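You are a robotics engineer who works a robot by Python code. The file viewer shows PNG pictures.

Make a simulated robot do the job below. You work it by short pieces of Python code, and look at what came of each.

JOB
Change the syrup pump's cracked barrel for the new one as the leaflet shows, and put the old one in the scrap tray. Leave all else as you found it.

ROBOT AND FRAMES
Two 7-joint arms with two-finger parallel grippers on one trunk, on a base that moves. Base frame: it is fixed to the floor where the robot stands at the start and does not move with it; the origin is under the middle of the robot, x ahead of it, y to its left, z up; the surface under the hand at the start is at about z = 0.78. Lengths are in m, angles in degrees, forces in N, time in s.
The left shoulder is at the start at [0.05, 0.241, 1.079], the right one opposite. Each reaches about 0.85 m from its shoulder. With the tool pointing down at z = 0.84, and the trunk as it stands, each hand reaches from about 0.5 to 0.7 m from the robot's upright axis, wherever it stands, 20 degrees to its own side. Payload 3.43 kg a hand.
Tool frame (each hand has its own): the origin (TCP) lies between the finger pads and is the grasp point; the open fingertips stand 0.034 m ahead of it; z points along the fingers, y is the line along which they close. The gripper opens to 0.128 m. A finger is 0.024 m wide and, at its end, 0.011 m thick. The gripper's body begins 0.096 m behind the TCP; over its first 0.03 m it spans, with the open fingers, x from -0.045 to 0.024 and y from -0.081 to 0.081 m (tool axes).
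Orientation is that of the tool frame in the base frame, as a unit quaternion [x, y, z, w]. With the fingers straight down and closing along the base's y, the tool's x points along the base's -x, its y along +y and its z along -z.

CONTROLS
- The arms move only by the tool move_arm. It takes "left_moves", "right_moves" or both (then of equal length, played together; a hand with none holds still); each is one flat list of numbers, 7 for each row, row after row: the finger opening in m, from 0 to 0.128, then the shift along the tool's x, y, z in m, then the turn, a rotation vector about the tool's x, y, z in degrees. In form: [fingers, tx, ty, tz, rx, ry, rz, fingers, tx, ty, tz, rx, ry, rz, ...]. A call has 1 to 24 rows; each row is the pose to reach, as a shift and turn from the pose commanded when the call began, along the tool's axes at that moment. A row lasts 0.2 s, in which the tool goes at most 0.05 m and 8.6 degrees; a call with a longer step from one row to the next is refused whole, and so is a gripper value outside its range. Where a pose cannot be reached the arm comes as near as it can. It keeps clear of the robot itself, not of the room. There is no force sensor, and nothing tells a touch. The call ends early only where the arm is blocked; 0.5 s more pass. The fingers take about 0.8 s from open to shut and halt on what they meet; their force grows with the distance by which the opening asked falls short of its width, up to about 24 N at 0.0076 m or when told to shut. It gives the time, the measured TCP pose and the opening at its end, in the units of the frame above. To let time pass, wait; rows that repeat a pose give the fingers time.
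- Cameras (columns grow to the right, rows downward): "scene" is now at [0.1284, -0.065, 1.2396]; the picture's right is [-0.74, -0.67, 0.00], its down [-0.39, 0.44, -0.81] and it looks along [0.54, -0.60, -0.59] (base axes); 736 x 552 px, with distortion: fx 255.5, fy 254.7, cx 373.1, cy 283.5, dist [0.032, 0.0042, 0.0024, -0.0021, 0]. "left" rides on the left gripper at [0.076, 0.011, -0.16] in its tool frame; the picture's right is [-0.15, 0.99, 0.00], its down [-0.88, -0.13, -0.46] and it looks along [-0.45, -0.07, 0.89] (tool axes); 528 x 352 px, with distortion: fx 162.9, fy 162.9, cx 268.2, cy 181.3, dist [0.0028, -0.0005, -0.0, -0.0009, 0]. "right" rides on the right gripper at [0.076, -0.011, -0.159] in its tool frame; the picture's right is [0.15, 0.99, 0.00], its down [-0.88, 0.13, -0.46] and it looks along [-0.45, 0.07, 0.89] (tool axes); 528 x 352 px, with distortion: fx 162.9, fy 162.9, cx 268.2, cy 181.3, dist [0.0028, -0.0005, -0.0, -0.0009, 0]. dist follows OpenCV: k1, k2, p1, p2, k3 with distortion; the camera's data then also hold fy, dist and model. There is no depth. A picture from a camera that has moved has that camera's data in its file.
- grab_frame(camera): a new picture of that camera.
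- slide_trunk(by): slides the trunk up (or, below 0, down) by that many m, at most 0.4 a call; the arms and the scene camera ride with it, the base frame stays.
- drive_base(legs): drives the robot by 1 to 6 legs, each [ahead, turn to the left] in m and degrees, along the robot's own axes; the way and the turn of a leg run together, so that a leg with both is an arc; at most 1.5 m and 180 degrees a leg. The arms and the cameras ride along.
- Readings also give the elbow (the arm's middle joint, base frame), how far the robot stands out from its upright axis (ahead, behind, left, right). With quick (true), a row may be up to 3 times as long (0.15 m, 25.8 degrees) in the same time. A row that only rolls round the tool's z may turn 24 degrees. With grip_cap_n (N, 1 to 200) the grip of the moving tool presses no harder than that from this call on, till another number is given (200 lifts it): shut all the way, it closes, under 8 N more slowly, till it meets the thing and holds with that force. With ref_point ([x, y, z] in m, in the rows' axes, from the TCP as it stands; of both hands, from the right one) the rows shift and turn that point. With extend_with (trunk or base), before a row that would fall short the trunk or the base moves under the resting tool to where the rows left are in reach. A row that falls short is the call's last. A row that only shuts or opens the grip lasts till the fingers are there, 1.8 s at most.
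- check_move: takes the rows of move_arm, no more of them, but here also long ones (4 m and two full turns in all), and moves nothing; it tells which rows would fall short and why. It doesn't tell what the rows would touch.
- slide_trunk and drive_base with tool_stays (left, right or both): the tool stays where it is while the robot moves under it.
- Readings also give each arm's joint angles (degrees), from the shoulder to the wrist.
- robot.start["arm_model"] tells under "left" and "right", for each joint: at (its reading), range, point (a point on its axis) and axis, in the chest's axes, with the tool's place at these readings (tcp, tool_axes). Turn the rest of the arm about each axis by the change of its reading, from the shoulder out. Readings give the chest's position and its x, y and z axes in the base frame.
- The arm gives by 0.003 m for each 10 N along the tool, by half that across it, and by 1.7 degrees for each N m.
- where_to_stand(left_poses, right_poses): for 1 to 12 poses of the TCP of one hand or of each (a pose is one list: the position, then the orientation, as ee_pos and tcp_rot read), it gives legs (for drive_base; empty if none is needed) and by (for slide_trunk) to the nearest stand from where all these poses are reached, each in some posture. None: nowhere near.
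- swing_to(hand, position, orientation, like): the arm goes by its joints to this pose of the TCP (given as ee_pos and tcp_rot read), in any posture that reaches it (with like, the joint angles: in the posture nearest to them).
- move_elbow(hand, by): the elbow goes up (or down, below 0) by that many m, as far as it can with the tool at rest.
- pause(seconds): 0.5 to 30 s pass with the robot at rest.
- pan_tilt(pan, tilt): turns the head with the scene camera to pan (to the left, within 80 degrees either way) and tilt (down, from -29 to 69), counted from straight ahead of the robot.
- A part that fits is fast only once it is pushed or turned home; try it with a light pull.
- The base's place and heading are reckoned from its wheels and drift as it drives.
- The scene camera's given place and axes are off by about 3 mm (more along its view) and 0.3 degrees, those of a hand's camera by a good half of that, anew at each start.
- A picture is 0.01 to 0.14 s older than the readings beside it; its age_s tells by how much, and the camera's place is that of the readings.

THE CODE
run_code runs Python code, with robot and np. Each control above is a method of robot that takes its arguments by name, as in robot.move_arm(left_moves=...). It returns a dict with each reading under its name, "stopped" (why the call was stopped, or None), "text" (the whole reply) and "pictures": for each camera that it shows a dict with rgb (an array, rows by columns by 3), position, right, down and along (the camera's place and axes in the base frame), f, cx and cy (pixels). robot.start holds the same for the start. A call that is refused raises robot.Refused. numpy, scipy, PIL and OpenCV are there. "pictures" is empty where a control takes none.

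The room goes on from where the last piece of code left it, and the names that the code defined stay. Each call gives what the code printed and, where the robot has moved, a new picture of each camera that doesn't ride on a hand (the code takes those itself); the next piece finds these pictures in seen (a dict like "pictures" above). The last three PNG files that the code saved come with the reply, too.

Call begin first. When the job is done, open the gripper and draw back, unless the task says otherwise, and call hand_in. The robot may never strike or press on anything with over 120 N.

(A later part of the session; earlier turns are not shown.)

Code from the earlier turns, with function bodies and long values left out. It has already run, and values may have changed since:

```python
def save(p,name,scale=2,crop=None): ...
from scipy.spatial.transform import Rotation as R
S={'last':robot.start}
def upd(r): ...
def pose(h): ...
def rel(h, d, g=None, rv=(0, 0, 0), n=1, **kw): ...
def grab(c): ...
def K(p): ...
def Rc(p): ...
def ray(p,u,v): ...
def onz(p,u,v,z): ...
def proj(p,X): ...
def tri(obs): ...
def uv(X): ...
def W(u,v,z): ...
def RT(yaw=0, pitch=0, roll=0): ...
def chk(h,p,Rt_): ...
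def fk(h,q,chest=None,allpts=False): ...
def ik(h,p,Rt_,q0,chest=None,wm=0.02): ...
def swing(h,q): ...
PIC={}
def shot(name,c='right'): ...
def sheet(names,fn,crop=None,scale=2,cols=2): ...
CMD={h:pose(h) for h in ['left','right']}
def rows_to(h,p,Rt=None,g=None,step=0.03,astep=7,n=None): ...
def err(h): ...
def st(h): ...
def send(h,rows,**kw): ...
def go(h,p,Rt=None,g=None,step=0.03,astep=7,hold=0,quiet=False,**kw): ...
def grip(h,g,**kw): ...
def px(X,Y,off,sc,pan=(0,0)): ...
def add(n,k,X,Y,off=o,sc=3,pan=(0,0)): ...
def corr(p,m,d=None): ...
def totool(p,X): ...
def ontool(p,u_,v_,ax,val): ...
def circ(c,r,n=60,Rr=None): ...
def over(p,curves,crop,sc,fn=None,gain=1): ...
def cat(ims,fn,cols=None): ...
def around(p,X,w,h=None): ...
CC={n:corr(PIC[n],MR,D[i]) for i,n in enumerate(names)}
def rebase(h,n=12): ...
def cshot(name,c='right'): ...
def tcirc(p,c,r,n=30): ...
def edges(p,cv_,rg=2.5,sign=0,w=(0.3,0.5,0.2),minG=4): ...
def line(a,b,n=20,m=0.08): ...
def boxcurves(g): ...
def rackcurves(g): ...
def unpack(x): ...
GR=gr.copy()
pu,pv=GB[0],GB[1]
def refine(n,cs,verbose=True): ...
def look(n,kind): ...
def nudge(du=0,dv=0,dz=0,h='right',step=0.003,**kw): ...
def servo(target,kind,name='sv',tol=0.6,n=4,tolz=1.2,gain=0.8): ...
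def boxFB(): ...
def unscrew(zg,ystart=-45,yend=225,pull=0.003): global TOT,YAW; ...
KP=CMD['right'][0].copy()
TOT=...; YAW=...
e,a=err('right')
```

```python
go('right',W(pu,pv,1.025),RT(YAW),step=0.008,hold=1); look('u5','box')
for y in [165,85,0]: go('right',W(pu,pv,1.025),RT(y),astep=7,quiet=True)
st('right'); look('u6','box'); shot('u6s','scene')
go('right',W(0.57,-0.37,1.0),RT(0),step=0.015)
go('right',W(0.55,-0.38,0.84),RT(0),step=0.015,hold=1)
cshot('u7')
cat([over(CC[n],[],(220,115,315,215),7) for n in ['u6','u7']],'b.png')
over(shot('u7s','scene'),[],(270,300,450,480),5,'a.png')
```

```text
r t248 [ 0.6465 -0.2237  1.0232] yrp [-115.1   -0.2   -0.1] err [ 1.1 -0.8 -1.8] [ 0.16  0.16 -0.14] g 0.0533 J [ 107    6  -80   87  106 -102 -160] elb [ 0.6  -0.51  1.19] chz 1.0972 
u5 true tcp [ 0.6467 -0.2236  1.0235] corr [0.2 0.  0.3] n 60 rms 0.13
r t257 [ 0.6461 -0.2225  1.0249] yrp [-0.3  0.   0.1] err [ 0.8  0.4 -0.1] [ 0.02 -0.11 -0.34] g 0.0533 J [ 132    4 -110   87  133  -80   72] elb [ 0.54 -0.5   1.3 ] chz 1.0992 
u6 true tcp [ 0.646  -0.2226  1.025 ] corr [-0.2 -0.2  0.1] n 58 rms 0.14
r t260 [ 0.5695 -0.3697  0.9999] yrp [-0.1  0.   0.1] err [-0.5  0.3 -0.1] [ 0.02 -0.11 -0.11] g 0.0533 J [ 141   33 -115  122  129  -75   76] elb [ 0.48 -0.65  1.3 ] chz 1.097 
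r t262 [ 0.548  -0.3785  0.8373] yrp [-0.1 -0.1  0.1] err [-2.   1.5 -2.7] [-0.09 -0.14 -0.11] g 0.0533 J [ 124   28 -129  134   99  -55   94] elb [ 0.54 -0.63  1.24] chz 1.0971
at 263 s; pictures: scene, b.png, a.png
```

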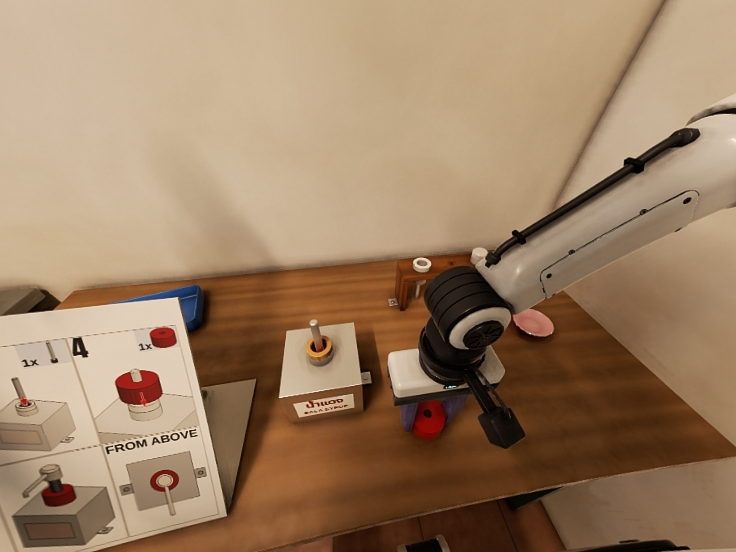

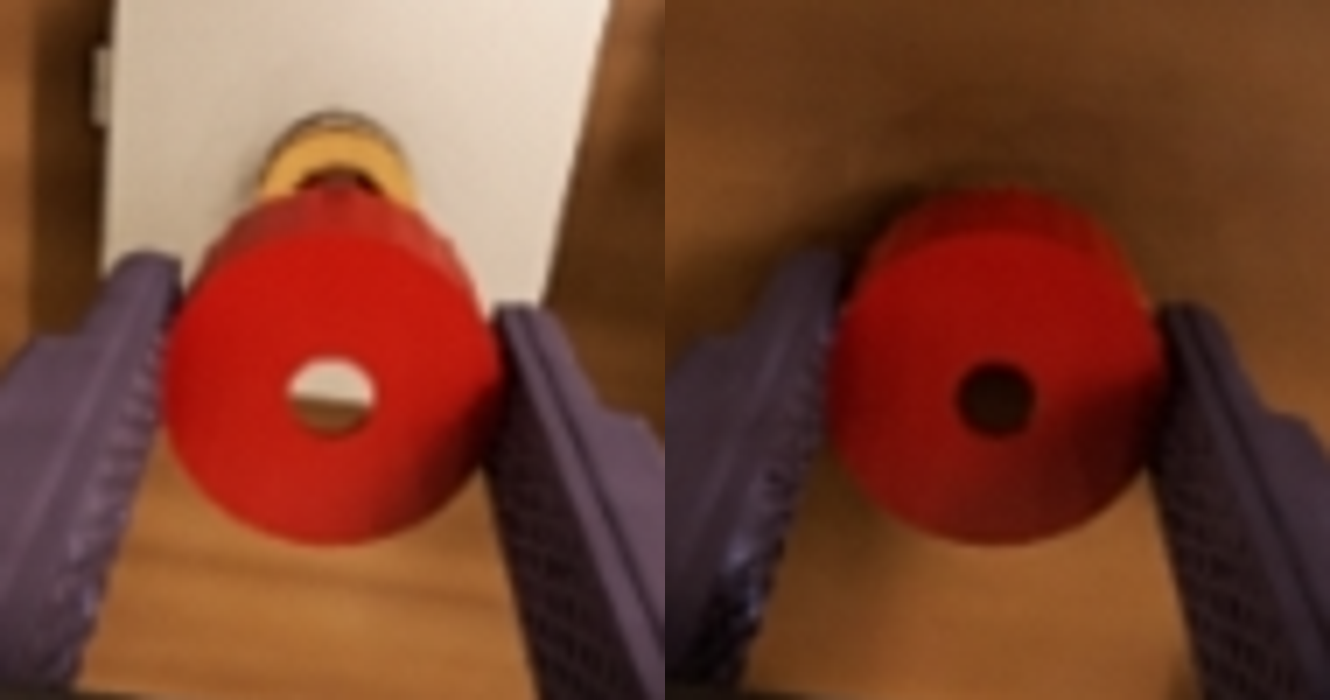

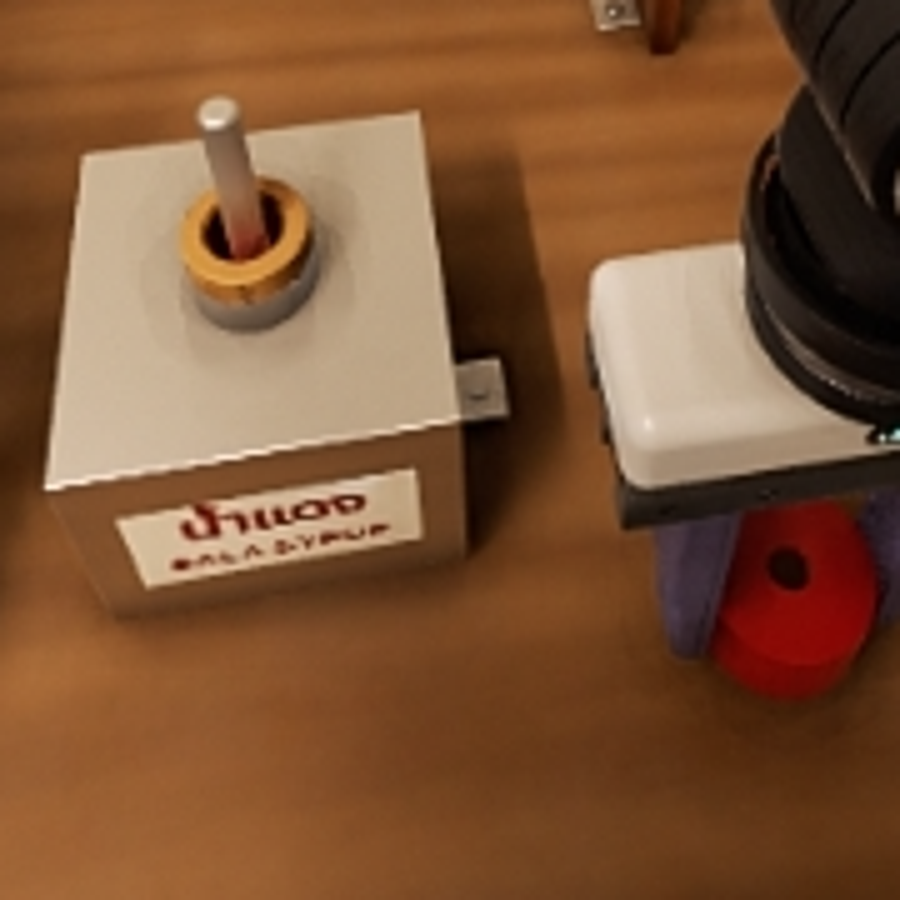

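```python
for z in [0.825,0.820,0.817,0.8145]:
    go('right',W(0.55,-0.38,z),RT(0),step=0.005,hold=1)
    if err('right')[0][2]>1.5: break
cshot('u8'); grip('right',0.075); cshot('u9')
COLLAR_TCP=pose('right')[0].copy()
go('right',W(0.55,-0.38,0.90),RT(0),step=0.015); cshot('u10')
cat([over(CC[n],[],(220,100,315,215),5) for n in ['u8','u9','u10']],'b.png')
```

```text
r t264 [ 0.5494 -0.3793  0.823 ] yrp [-0.1  0.  -0. ] err [-0.6  0.7 -2. ] [ 0.    0.   -0.11] g 0.0533 J [ 120   28 -128  133   95  -56   96] elb [ 0.56 -0.63  1.23] chz 1.0979 
r t264 [ 0.5488 -0.3795  0.8191] yrp [-0.1  0.   0.1] err [-1.2  0.5 -0.9] [ 0.02 -0.11 -0.11] g 0.0533 J [ 119   28 -129  133   94  -56   96] elb [ 0.56 -0.62  1.22] chz 1.0979 
r t265 [ 0.5497 -0.3783  0.8177] yrp [-0.1 -0.1  0.1] err [-0.3  1.7  0.7] [-0.09 -0.14 -0.11] g 0.0533 J [ 119   28 -129  133   94  -56   96] elb [ 0.55 -0.63  1.22] chz 1.098 
r t265 [ 0.5498 -0.3783  0.8177] yrp [-0.1 -0.1  0.1] err [-0.2  1.7  3.2] [-0.09 -0.14 -0.11] g 0.0533 J [ 119   28 -129  133   94  -56   96] elb [ 0.55 -0.63  1.22] chz 1.098 
r t266 [ 0.5474 -0.3788  0.8148] yrp [-0.1  0.  -0. ] err [-2.6  1.2  0.3] [ 0.    0.   -0.11] g 0.0742 J [ 118   28 -129  133   93  -55   96] elb [ 0.56 -0.63  1.22] chz 1.0977 
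r t268 [ 0.5486 -0.3811  0.897 ] yrp [-0.1 -0.1  0.1] err [-1.4 -1.1 -3. ] [-0.09 -0.14 -0.11] g 0.0751 J [ 128   34 -120  134  110  -65   88] elb [ 0.52 -0.65  1.25] chz 1.0978
at 268 s; pictures: scene, b.png
```

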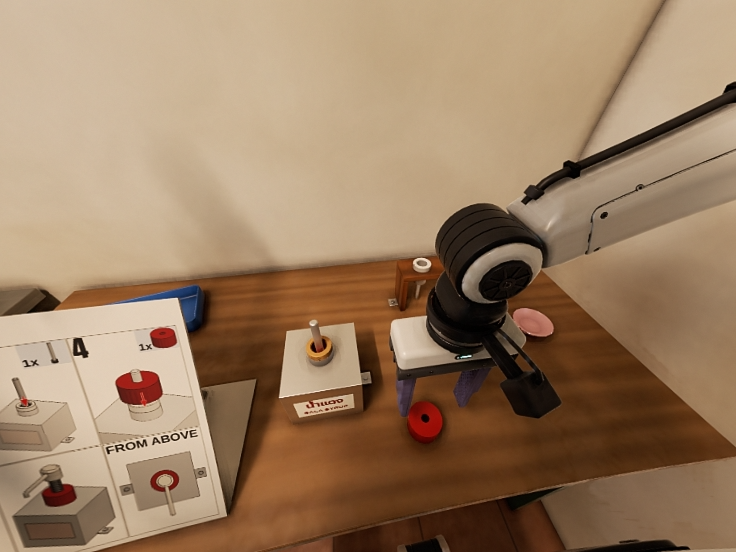

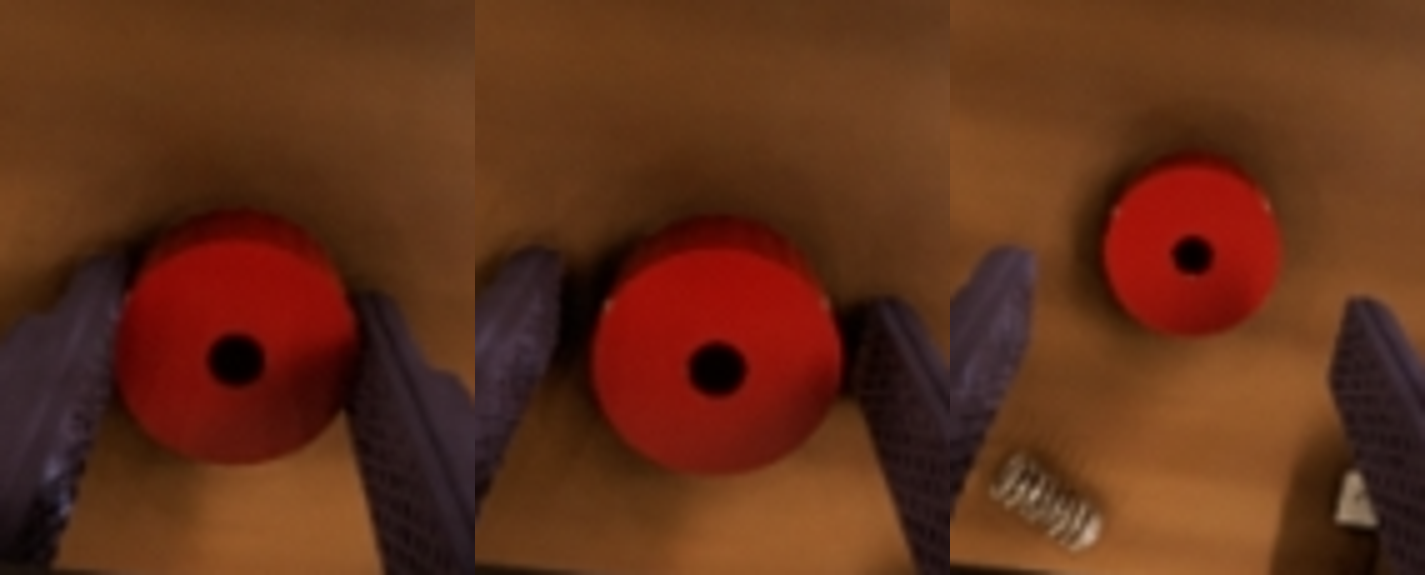

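```python
go('right',W(.58,-.36,1.02),RT(20),g=0.08)
go('right',W(.63,-.30,1.01),RT(60,25))
go('right',W(.635,-.275,0.955),RT(75,45),hold=1); look('d2','box')
go('right',W(.635,-.275,1.03),RT(60,20))
go('right',W(pu,pv,1.01),RT(0),hold=1); look('d3','box')
go('right',W(pu+0.07,pv,1.01),RT(0),hold=1); look('d4','box')
cur=[circ(W(pu,pv,.8795),.0215,30),circ(W(pu,pv,.895),.0215,30),circ(W(pu,pv,.905),.0205,30),circ(W(pu,pv,.905),.0118,30),circ(W(pu,pv,.964),.006,20)]
cat([over(CC[n],cur,around(CC[n],W(pu,pv,.92),55,100),10) for n in ['d2','d3','d4']],'a.png')
```

```text
r t269 [ 0.5793 -0.3611  1.0175] yrp [19.9  0.1  0.2] err [-0.7 -1.1 -2.5] [ 0.19 -0.17 -0.11] g 0.0801 J [ 134   33 -106  118  126  -82   58] elb [ 0.5  -0.65  1.28] chz 1.0983 
r t271 [ 0.6296 -0.2997  1.0085] yrp [59.9  0.1 25.2] err [-0.4  0.3 -1.5] [ 0.2  -0.01 -0.14] g 0.0801 J [123  40 -99 123 108 -64  24] elb [ 0.52 -0.68  1.23] chz 1.0974 
r t273 [ 0.6341 -0.2753  0.9539] yrp [74.6 -0.2 45.2] err [-0.9 -0.3 -1.1] [ 0.13 -0.26 -0.39] g 0.0801 J [ 106   51 -103  130   93  -38    6] elb [ 0.51 -0.72  1.15] chz 1.098 
d2 true tcp [ 0.6337 -0.2747  0.9548] corr [-0.4  0.6  0.9] n 74 rms 0.15
r t274 [ 0.6352 -0.2745  1.029 ] yrp [59.8 -0.3 19.9] err [ 0.2  0.5 -1. ] [-0.23 -0.18 -0.2 ] g 0.0801 J [125  30 -98 114 114 -69  23] elb [ 0.53 -0.64  1.26] chz 1.0979 
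r t276 [ 0.6449 -0.2234  1.0082] yrp [-0.1  0.1 -0.1] err [-0.5 -0.5 -1.8] [ 0.09  0.14 -0.11] g 0.0801 J [ 128    5 -108   88  129  -80   74] elb [ 0.55 -0.51  1.28] chz 1.0984 
d3 true tcp [ 0.6447 -0.2234  1.0088] corr [-0.2 -0.   0.6] n 73 rms 0.14
r t277 [ 0.7143 -0.2231  1.0102] yrp [ 0.1  0.1 -0.2] err [-1.  -0.3  0.2] [0.06 0.25 0.13] g 0.0801 J [ 122    1 -110   71  127  -85   63] elb [ 0.57 -0.48  1.26] chz 1.0979 
d4 true tcp [ 0.7146 -0.2222  1.0111] corr [0.3 0.9 0.9] n 80 rms 0.16
at 277 s; pictures: scene, a.png
```

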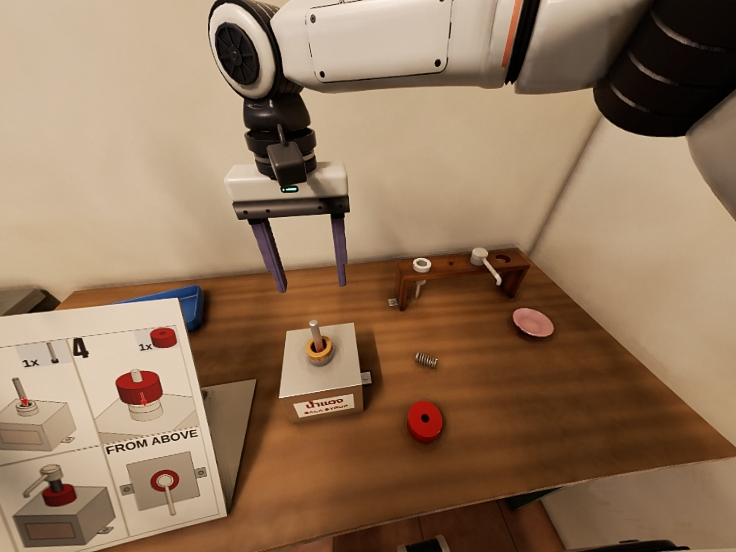

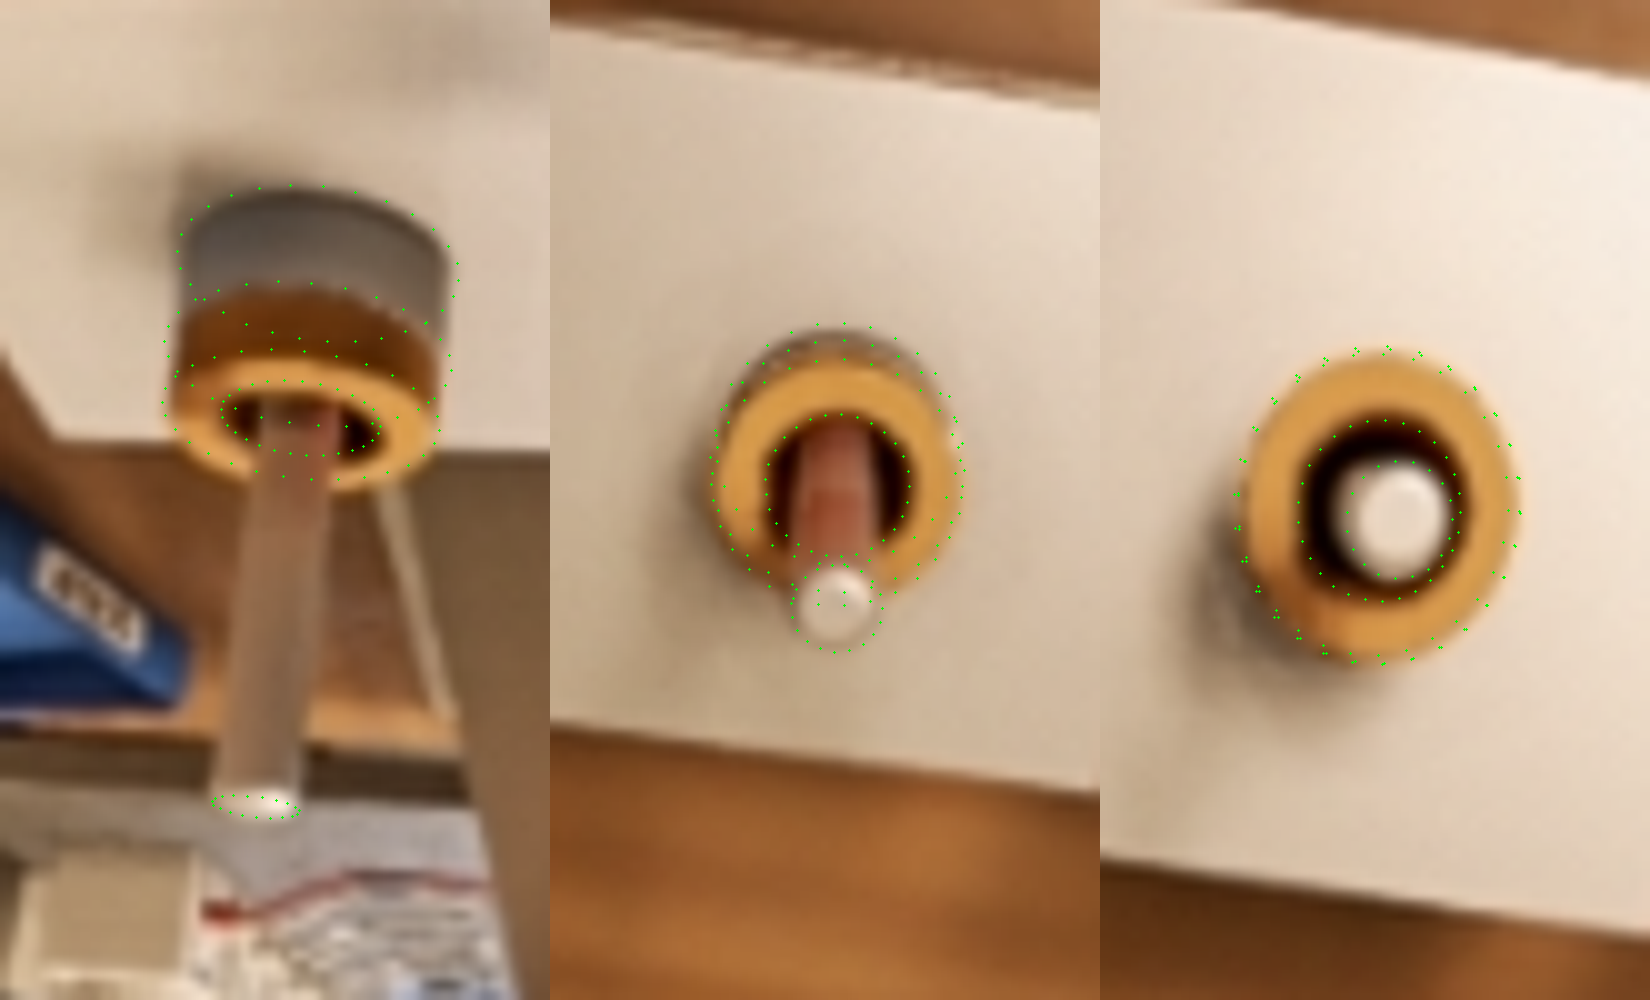

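```python
rebase('right',8)
go('right',W(pu,pv,1.01),RT(0),g=0.065)
go('right',W(pu,pv,0.9325),RT(0),step=0.015,hold=2)
p=look('b0','box')
for i in range(3):
    e=uv(W(pu,pv,0.932)-p['tp'])*1000
    if abs(e[2])<0.8 and np.hypot(e[0],e[1])<1.5: break
    nudge(*(e*0.6),hold=2); p=look('b0','box')
grip('right',0.0); p=look('b1','box'); shot('b1s','scene')
nudge(0,0,4,step=0.002,hold=1); look('b2','box'); shot('b2s','scene')
cat([over(CC[n],[],(230,125,305,215),7) for n in ['b0','b1','b2']],'b.png')
cat([over(PIC[n],[],(285,300,355,380),9) for n in ['b1s','b2s']],'a.png')
```

```text
rebase [-0.7751 -0.4185 -1.16  ] [ 0.0445 -0.0461 -0.1306]
r t278 [ 0.6458 -0.2243  1.0099] yrp [ 0.1  0.  -0. ] err [ 0.5 -1.4 -0.1] [-0.    0.    0.11] g 0.0653 J [ 129    5 -109   88  130  -80   74] elb [ 0.55 -0.51  1.29] chz 1.0982 
r t280 [ 0.646  -0.223   0.9327] yrp [ 0.1  0.1 -0.2] err [ 0.7 -0.1  0.2] [0.06 0.25 0.13] g 0.0653 J [ 123    4 -114   93  124  -70   77] elb [ 0.57 -0.5   1.26] chz 1.0975 
b0 true tcp [ 0.647  -0.2227  0.9324] corr [ 1.   0.2 -0.3] n 65 rms 0.17
r t281 [ 0.646  -0.223   0.9327] yrp [ 0.1  0.1 -0.2] err [ 1.6 -0.   0.4] [0.06 0.25 0.13] g 0.0653 J [ 123    4 -114   93  124  -70   77] elb [ 0.57 -0.5   1.26] chz 1.0975 
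b0 true tcp [ 0.6469 -0.2227  0.9323] corr [ 0.8  0.3 -0.4] n 65 rms 0.17
r t282 [ 0.6442 -0.2227  0.9317] yrp [-0.   0.1 -0.2] err [ 0.7  0.3 -0.4] [ 0.06  0.25 -0.  ] g 0.0653 J [ 123    4 -114   94  124  -70   77] elb [ 0.57 -0.5   1.26] chz 1.0975 
b0 true tcp [ 0.6438 -0.2228  0.9324] corr [-0.4 -0.1  0.7] n 66 rms 0.16
r t282 [ 0.645  -0.2219  0.932 ] yrp [ 0.1  0.1 -0.2] err [0.6 1.2 0.2] [0.06 0.25 0.13] g 0.0653 J [ 123    4 -114   93  124  -70   77] elb [ 0.57 -0.5   1.26] chz 1.0975 
b0 true tcp [ 0.6459 -0.222   0.9318] corr [ 0.9 -0.1 -0.2] n 65 rms 0.15
r t284 [ 0.645  -0.2219  0.932 ] yrp [-0.   0.1 -0.2] err [0.6 1.2 0.2] [ 0.06  0.25 -0.  ] g 0.0385 J [ 123    4 -114   93  124  -70   77] elb [ 0.57 -0.5   1.26] chz 1.0975 
b1 true tcp [ 0.6459 -0.222   0.9316] corr [ 0.9 -0.1 -0.4] n 66 rms 0.16
r t284 [ 0.645  -0.2224  0.9351] yrp [-0.   0.1 -0.1] err [ 0.6  0.6 -0.7] [ 0.09  0.14 -0.  ] g 0.0385 J [ 123    4 -113   93  124  -71   77] elb [ 0.56 -0.5   1.26] chz 1.0975 
b2 true tcp [ 0.6435 -0.2227  0.9346] corr [-1.6 -0.2 -0.5] n 66 rms 0.20
at 284 s; pictures: scene, b.png, a.png
```

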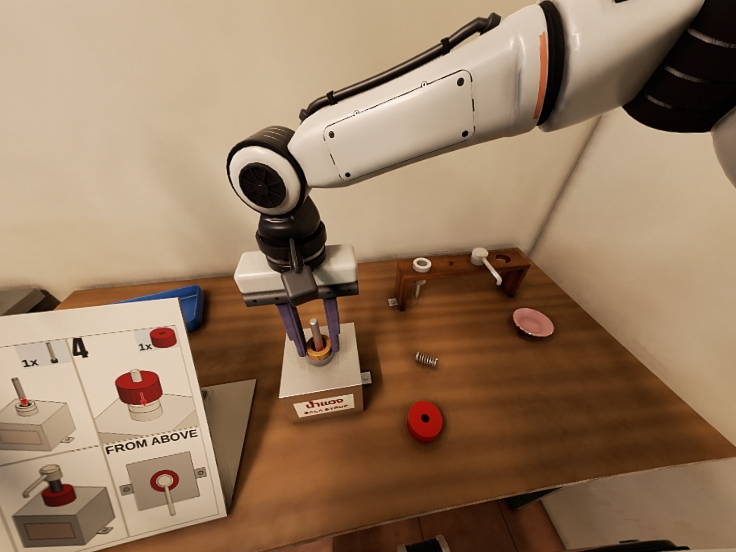

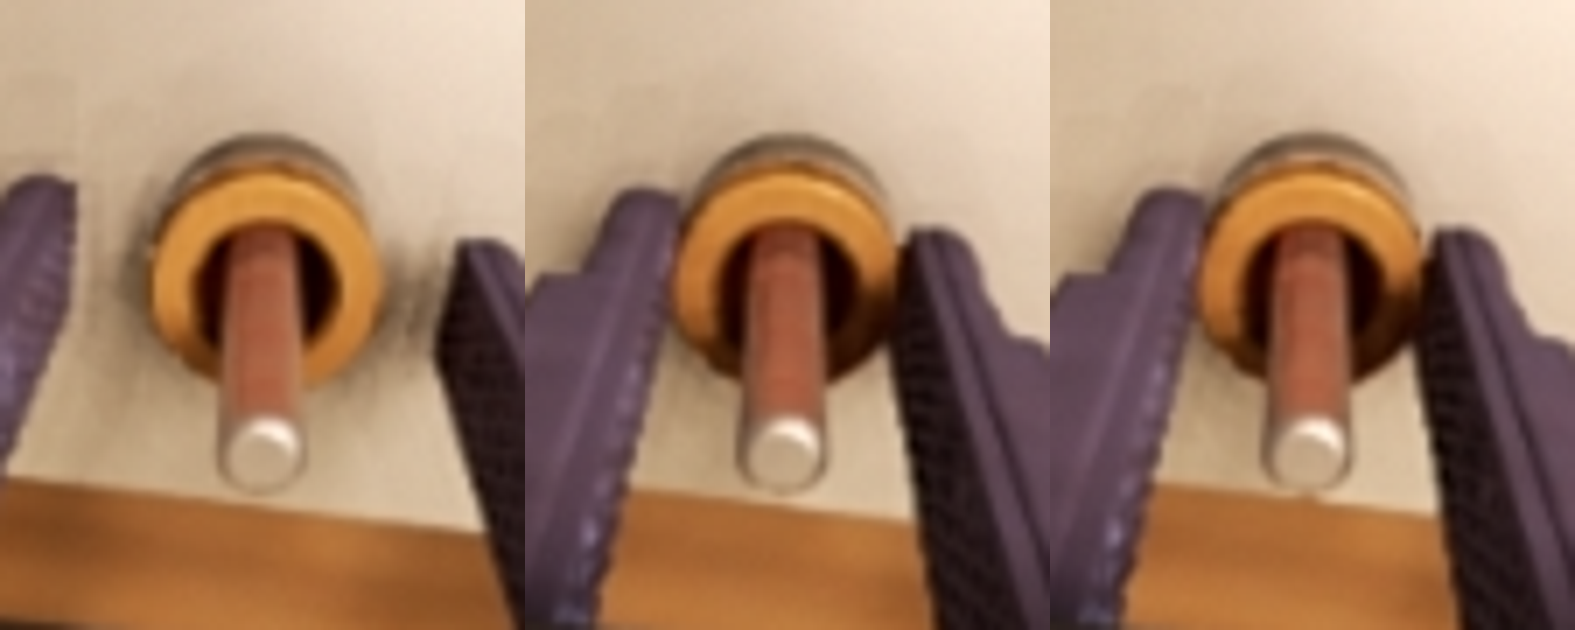

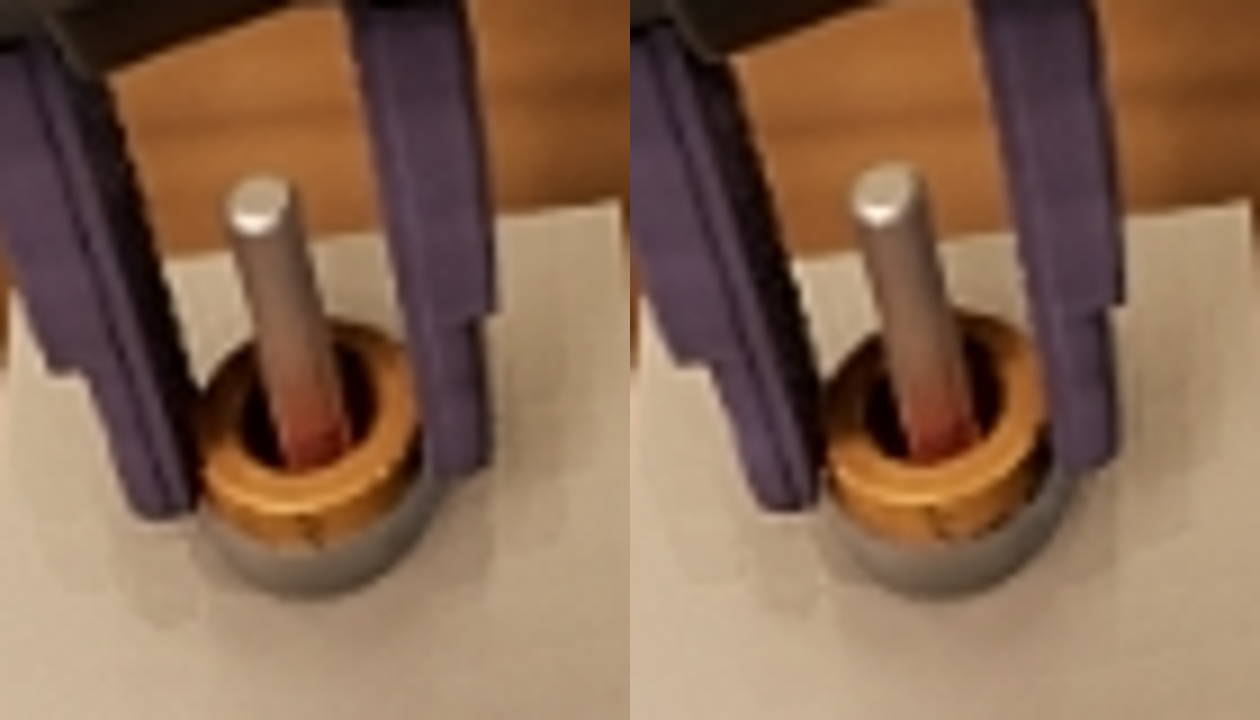

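```python
go('right',W(pu,pv,0.99),RT(0),step=0.005,hold=1); look('b3','box'); shot('b3s','scene')
go('right',W(pu,pv,1.045),RT(0),step=0.008,hold=1); look('b4','box'); shot('b4s','scene')
cat([over(CC[n],[],(230,105,305,215),7) for n in ['b3','b4']],'b.png')
cat([over(PIC[n],[],(275,240,355,380),7) for n in ['b3s','b4s']],'a.png')
```

```text
r t287 [ 0.6461 -0.2222  0.9891] yrp [-0.   0.1 -0.2] err [ 0.7  0.7 -0.9] [ 0.06  0.25 -0.  ] g 0.0385 J [ 127    5 -110   90  128  -77   75] elb [ 0.56 -0.5   1.28] chz 1.0982 
b3 true tcp [ 0.6448 -0.2218  0.9887] corr [-1.3  0.4 -0.4] n 61 rms 0.21
r t289 [ 0.6451 -0.2223  1.0463] yrp [-0.   0.1 -0.2] err [-0.3  0.6  1.3] [ 0.06  0.25 -0.  ] g 0.0385 J [ 131    5 -106   84  132  -85   72] elb [ 0.54 -0.5   1.3 ] chz 1.0969 
b4 true tcp [ 0.646  -0.2229  1.0461] corr [ 0.9 -0.6 -0.2] n 52 rms 0.21
at 289 s; pictures: scene, b.png, a.png
```

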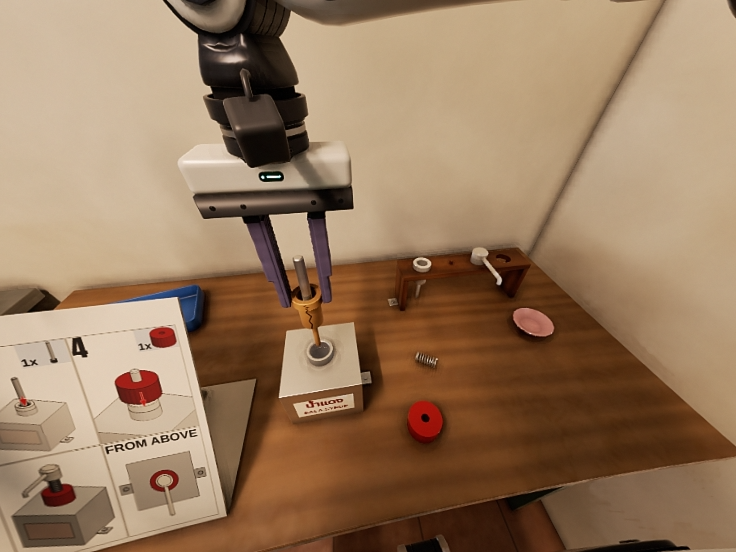

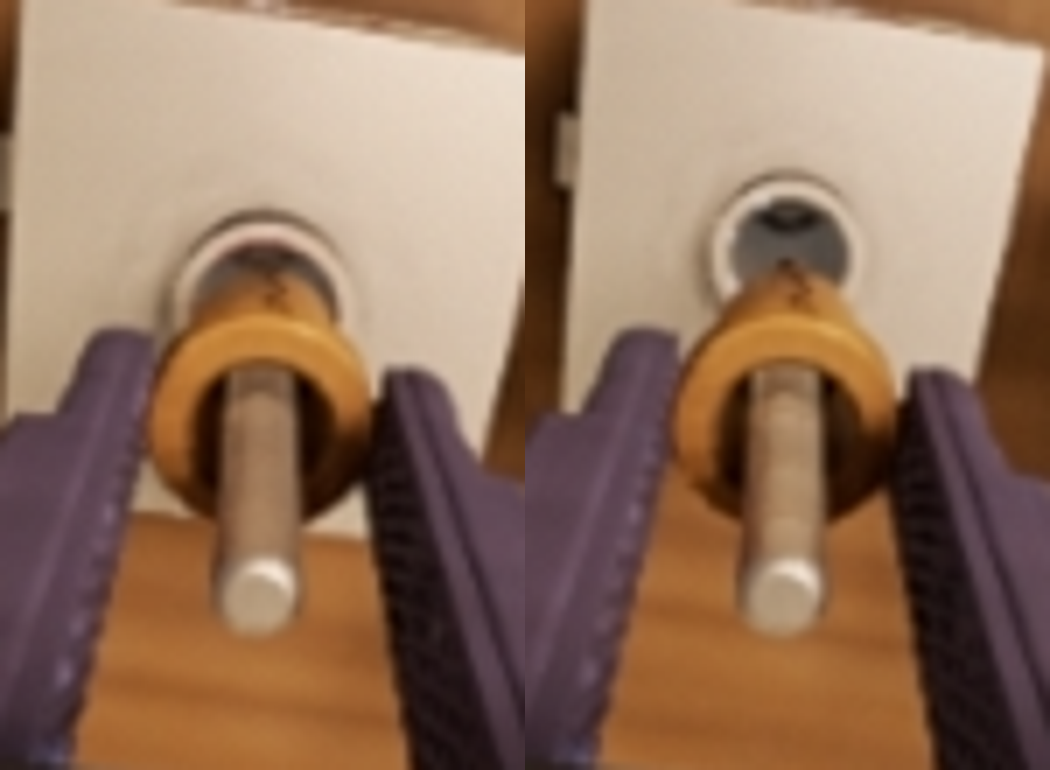

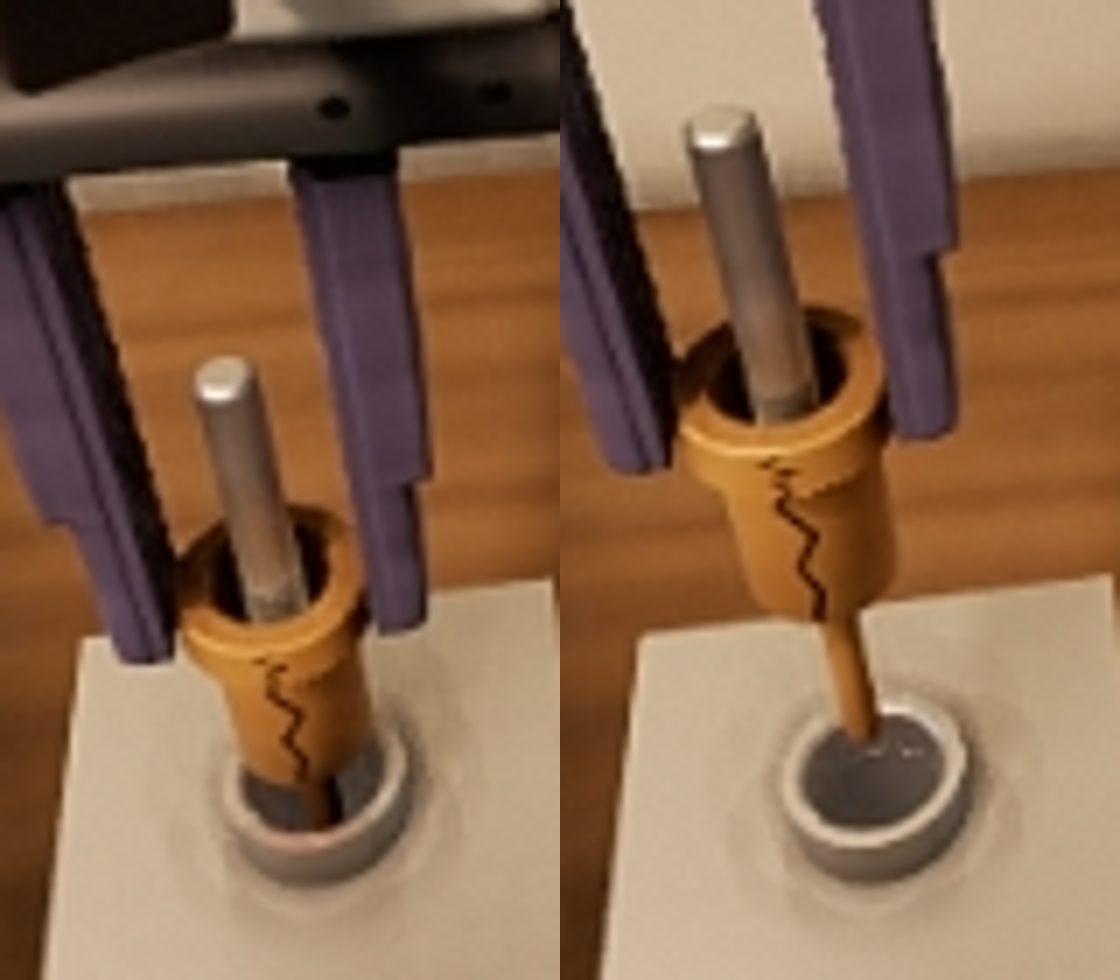

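```python
def held(h='right',lo=0.005):
    w=S['last'][h+'_grip_width']
    if w<lo: raise RuntimeError('lost it')
go('right',W(pu,pv,1.06),RT(0),step=0.01,quiet=True)
go('right',W(0.72,-0.45,1.06),RT(-20),step=0.015); held()
go('right',W(0.76,-0.651,1.06),RT(-45),step=0.015); held()
go('right',W(0.8362,-0.651,1.045),RT(-45),step=0.012,hold=1); held()
p=look('b5','rack'); shot('b5s','scene')
BT=np.array([0.0005,-0.0005,0.0256])
cur=rackcurves(GR)+[tcirc(p,BT,.02),tcirc(p,BT,.012),tcirc(p,BT+[0,0,0.055],.015),tcirc(p,BT+[0,0,0.106],.004,10),tcirc(p,BT+[0,0,-0.058],.006,16)]
over(p,cur,(200,90,360,215),8,'a.png')
over(PIC['b5s'],[],(450,170,550,290),8,'b.png')
```

```text
r t293 [ 0.7201 -0.4496  1.0595] yrp [-20.   -0.4   0. ] err [ 0.1  0.4 -0.5] [-0.35  0.1  -0.04] g 0.0385 J [ 133   34 -117   88  125  -92   67] elb [ 0.5  -0.66  1.27] chz 1.0971 
r t296 [ 0.7623 -0.6485  1.0588] yrp [-44.9  -0.1  -0.3] err [ 2.3  2.5 -1.2] [0.18 0.32 0.09] g 0.0385 J [ 133   47 -126   70  116  -99   61] elb [ 0.47 -0.71  1.24] chz 1.0977 
r t298 [ 0.8365 -0.6497  1.0431] yrp [-44.9  -0.2  -0.3] err [ 0.3  1.3 -1.9] [0.06 0.34 0.09] g 0.0385 J [ 120   32 -124   40  118  -99   48] elb [ 0.54 -0.65  1.22] chz 1.0977 
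b5 true tcp [ 0.8367 -0.6505  1.0427] corr [ 0.1 -0.8 -0.4] n 86 rms 0.20
at 298 s; pictures: scene, a.png, b.png
```

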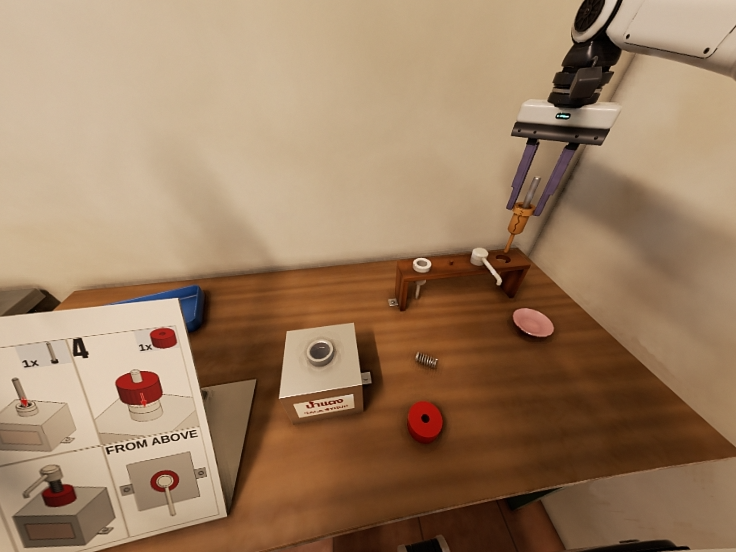

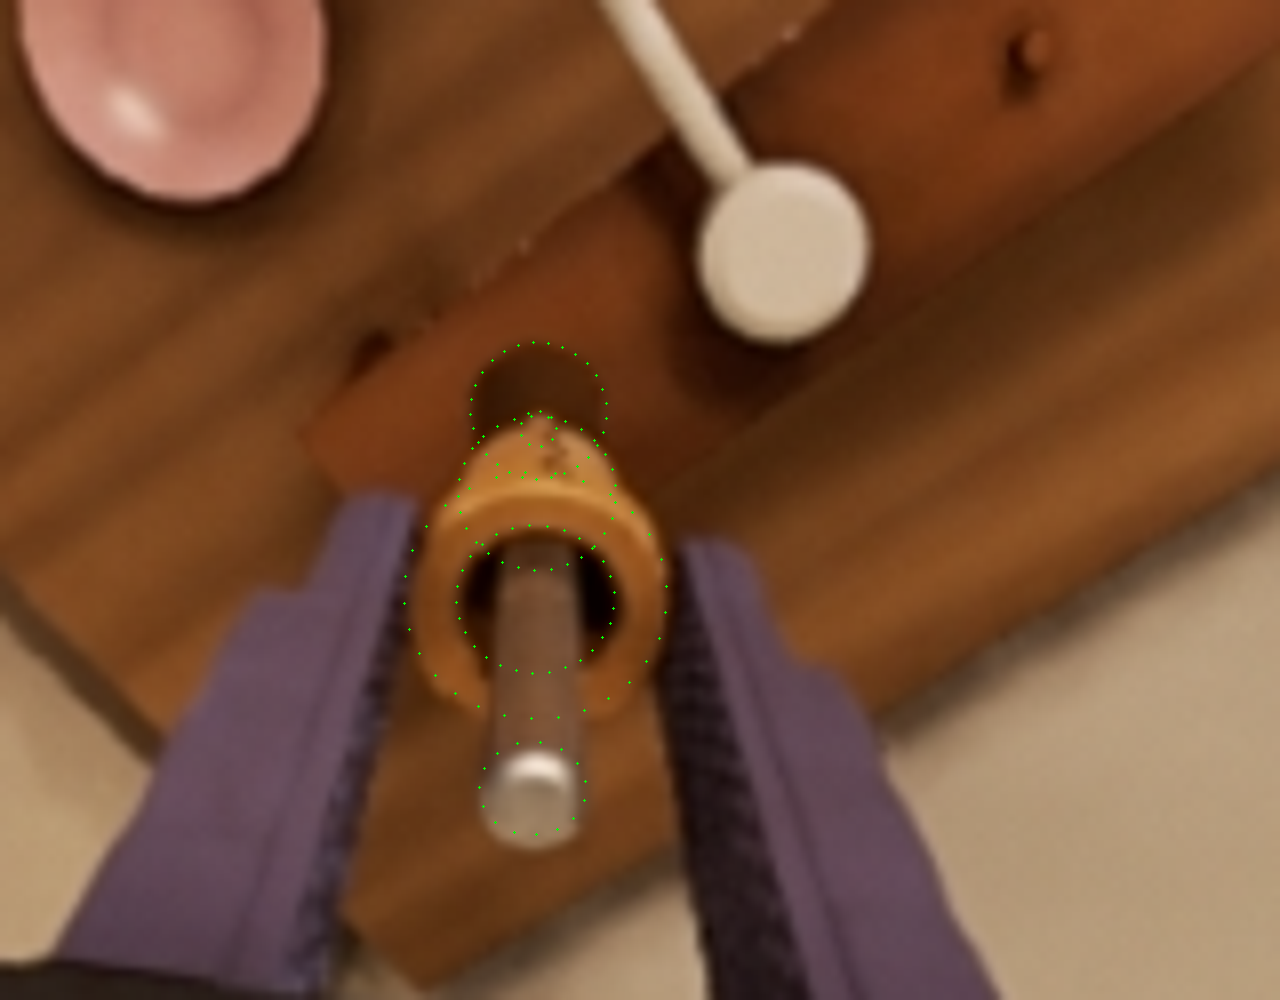

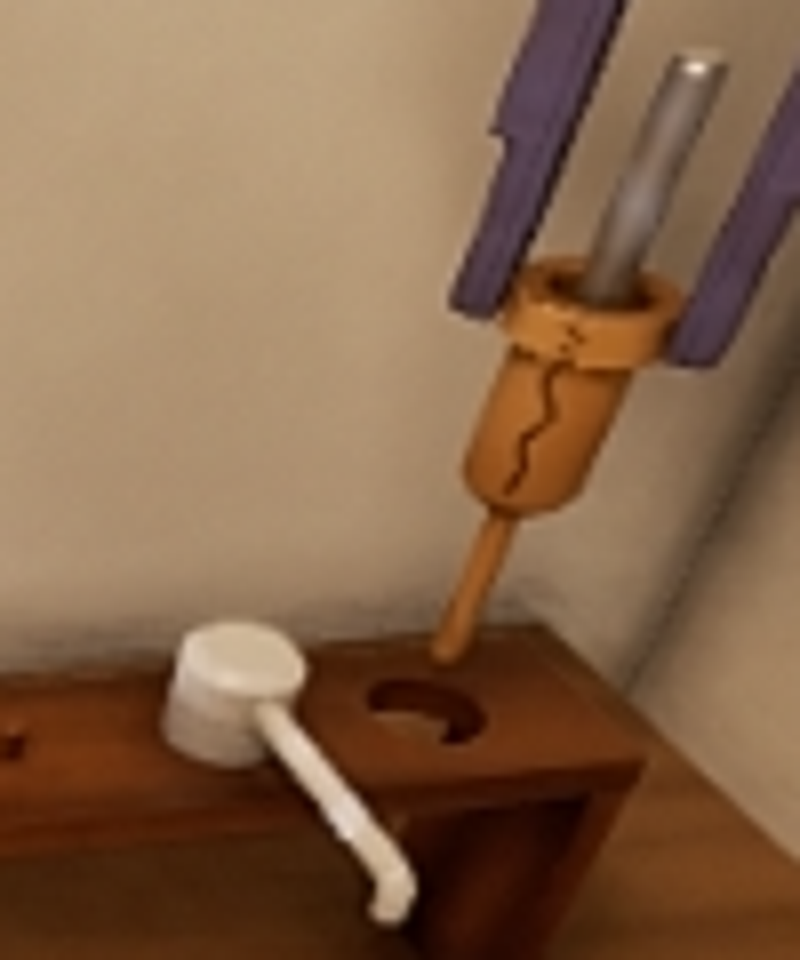

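```python
hu,hv=GR[5],GR[6]
go('right',W(hu,hv,0.977),RT(-45),step=0.008,hold=2); p=look('b6','rack'); shot('b6s','scene')
cur=rackcurves(GR)+[tcirc(p,BT,.02),tcirc(p,BT,.012),tcirc(p,BT+[0,0,0.055],.015)]
over(p,cur,(220,110,320,215),9,'a.png')
over(PIC['b6s'],[],(460,190,550,290),9,'b.png')
```

```text
r t301 [ 0.8373 -0.6513  0.9757] yrp [-44.9  -0.1  -0.2] err [ 1.1 -0.1 -1.3] [0.04 0.23 0.09] g 0.0385 J [ 115   38 -122   51  115  -91   53] elb [ 0.54 -0.67  1.2 ] chz 1.0999 
b6 true tcp [ 0.8357 -0.6511  0.9758] corr [-1.6  0.2  0.1] n 76 rms 0.26
at 301 s; pictures: scene, a.png, b.png
```

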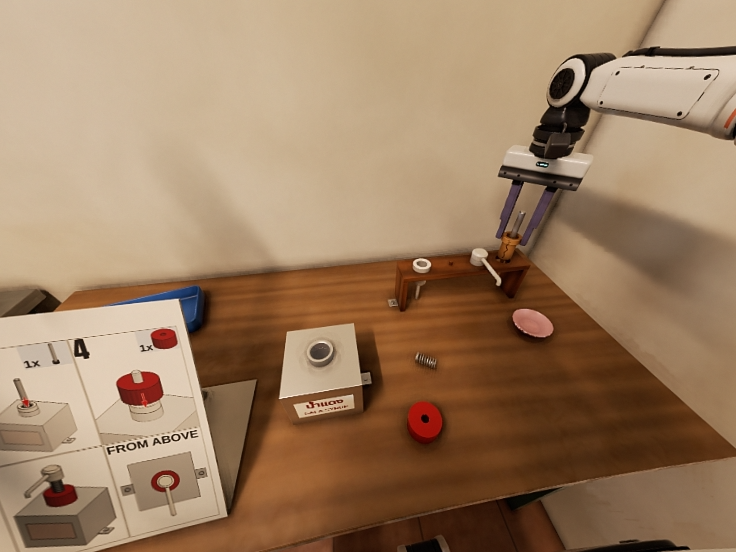

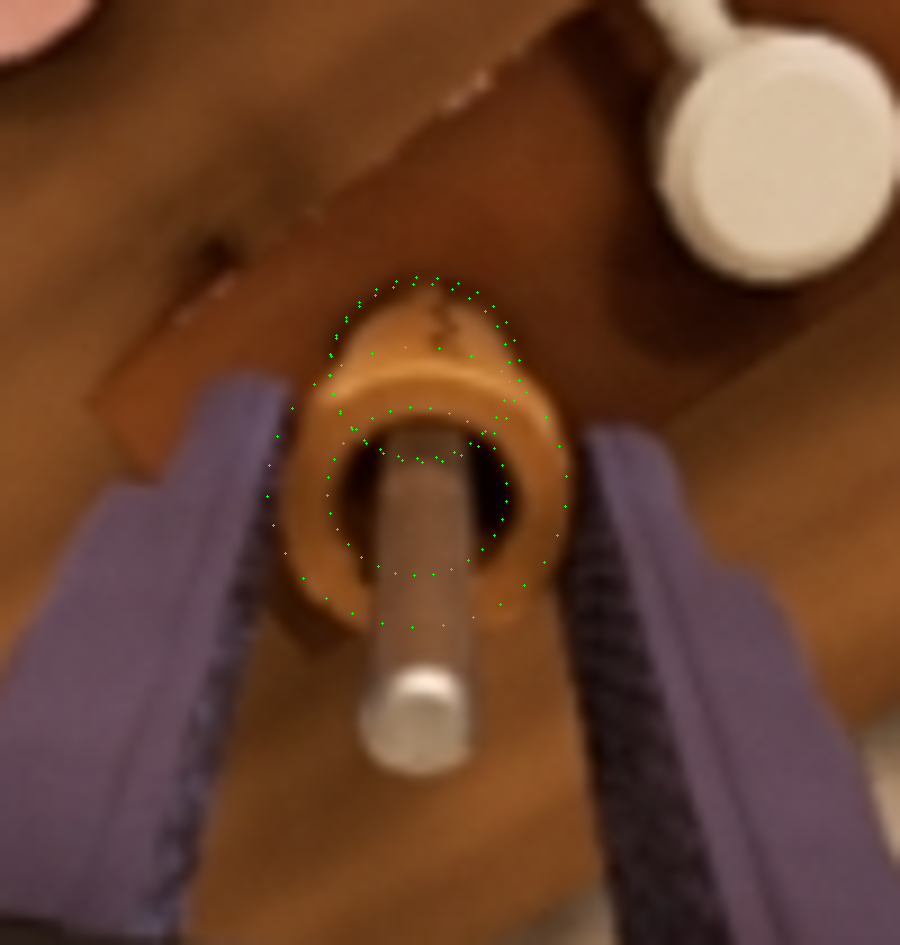

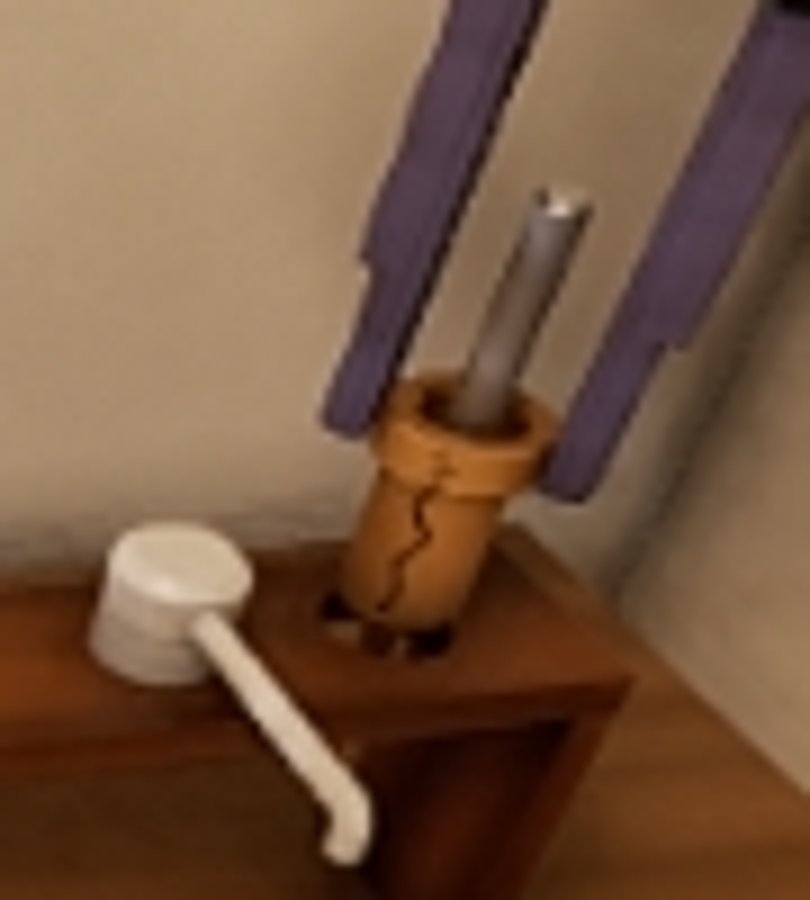

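```python
ps=[p for p in PIC.values() if p['cam']=='right']
Mt=np.mean([totool(p,np.array(p['position'])) for p in ps],0)
MRot=R.concatenate([p['tR'].inv()*R.from_matrix(Rc(p)) for p in ps]).mean()
print(Mt,np.std([totool(p,np.array(p['position'])) for p in ps],0),np.degrees(np.std([(MRot.inv()*p['tR'].inv()*R.from_matrix(Rc(p))).as_rotvec() for p in ps],0)))
def descend(z_end,step=0.004,lim=3.0,yaw=None,label=''):
    while CMD['right'][0][2]>z_end+1e-6:
        dz=min(step,CMD['right'][0][2]-z_end)
        nudge(0,0,-dz*1000,step=0.004,hold=1,quiet=True); e,a=err('right')
        print(label,uv(pose('right')[0]),np.round(e,1),np.round(a,2),S['last']['right_grip_width'])
        if e[2]>lim: print('stall'); return False
    return True
descend(0.958)
look('b7','rack')
```

```text
[ 0.0758 -0.0119 -0.16  ] [0.0008 0.001  0.0009] [0.0747 0.0942 0.0766]
 [ 0.8366 -0.6502  0.9709] [ 0.4  1.  -2.1] [0.04 0.23 0.09] 0.0385
 [ 0.837  -0.6505  0.9678] [ 0.8  0.8 -1.2] [0.04 0.23 0.09] 0.0385
 [ 0.8365 -0.6494  0.9642] [ 0.3  1.9 -0.8] [0.04 0.23 0.09] 0.0385
 [ 0.8376 -0.6496  0.9613] [1.4 1.7 0.3] [0.02 0.11 0.09] 0.0385
 [ 0.8364 -0.6498  0.9568] [ 0.2  1.5 -1.2] [0.15 0.2  0.09] 0.0385
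b7 true tcp [ 0.8355 -0.6499  0.9566] corr [-0.8 -0.1 -0.2] n 84 rms 0.25
at 304 s; pictures: scene
```

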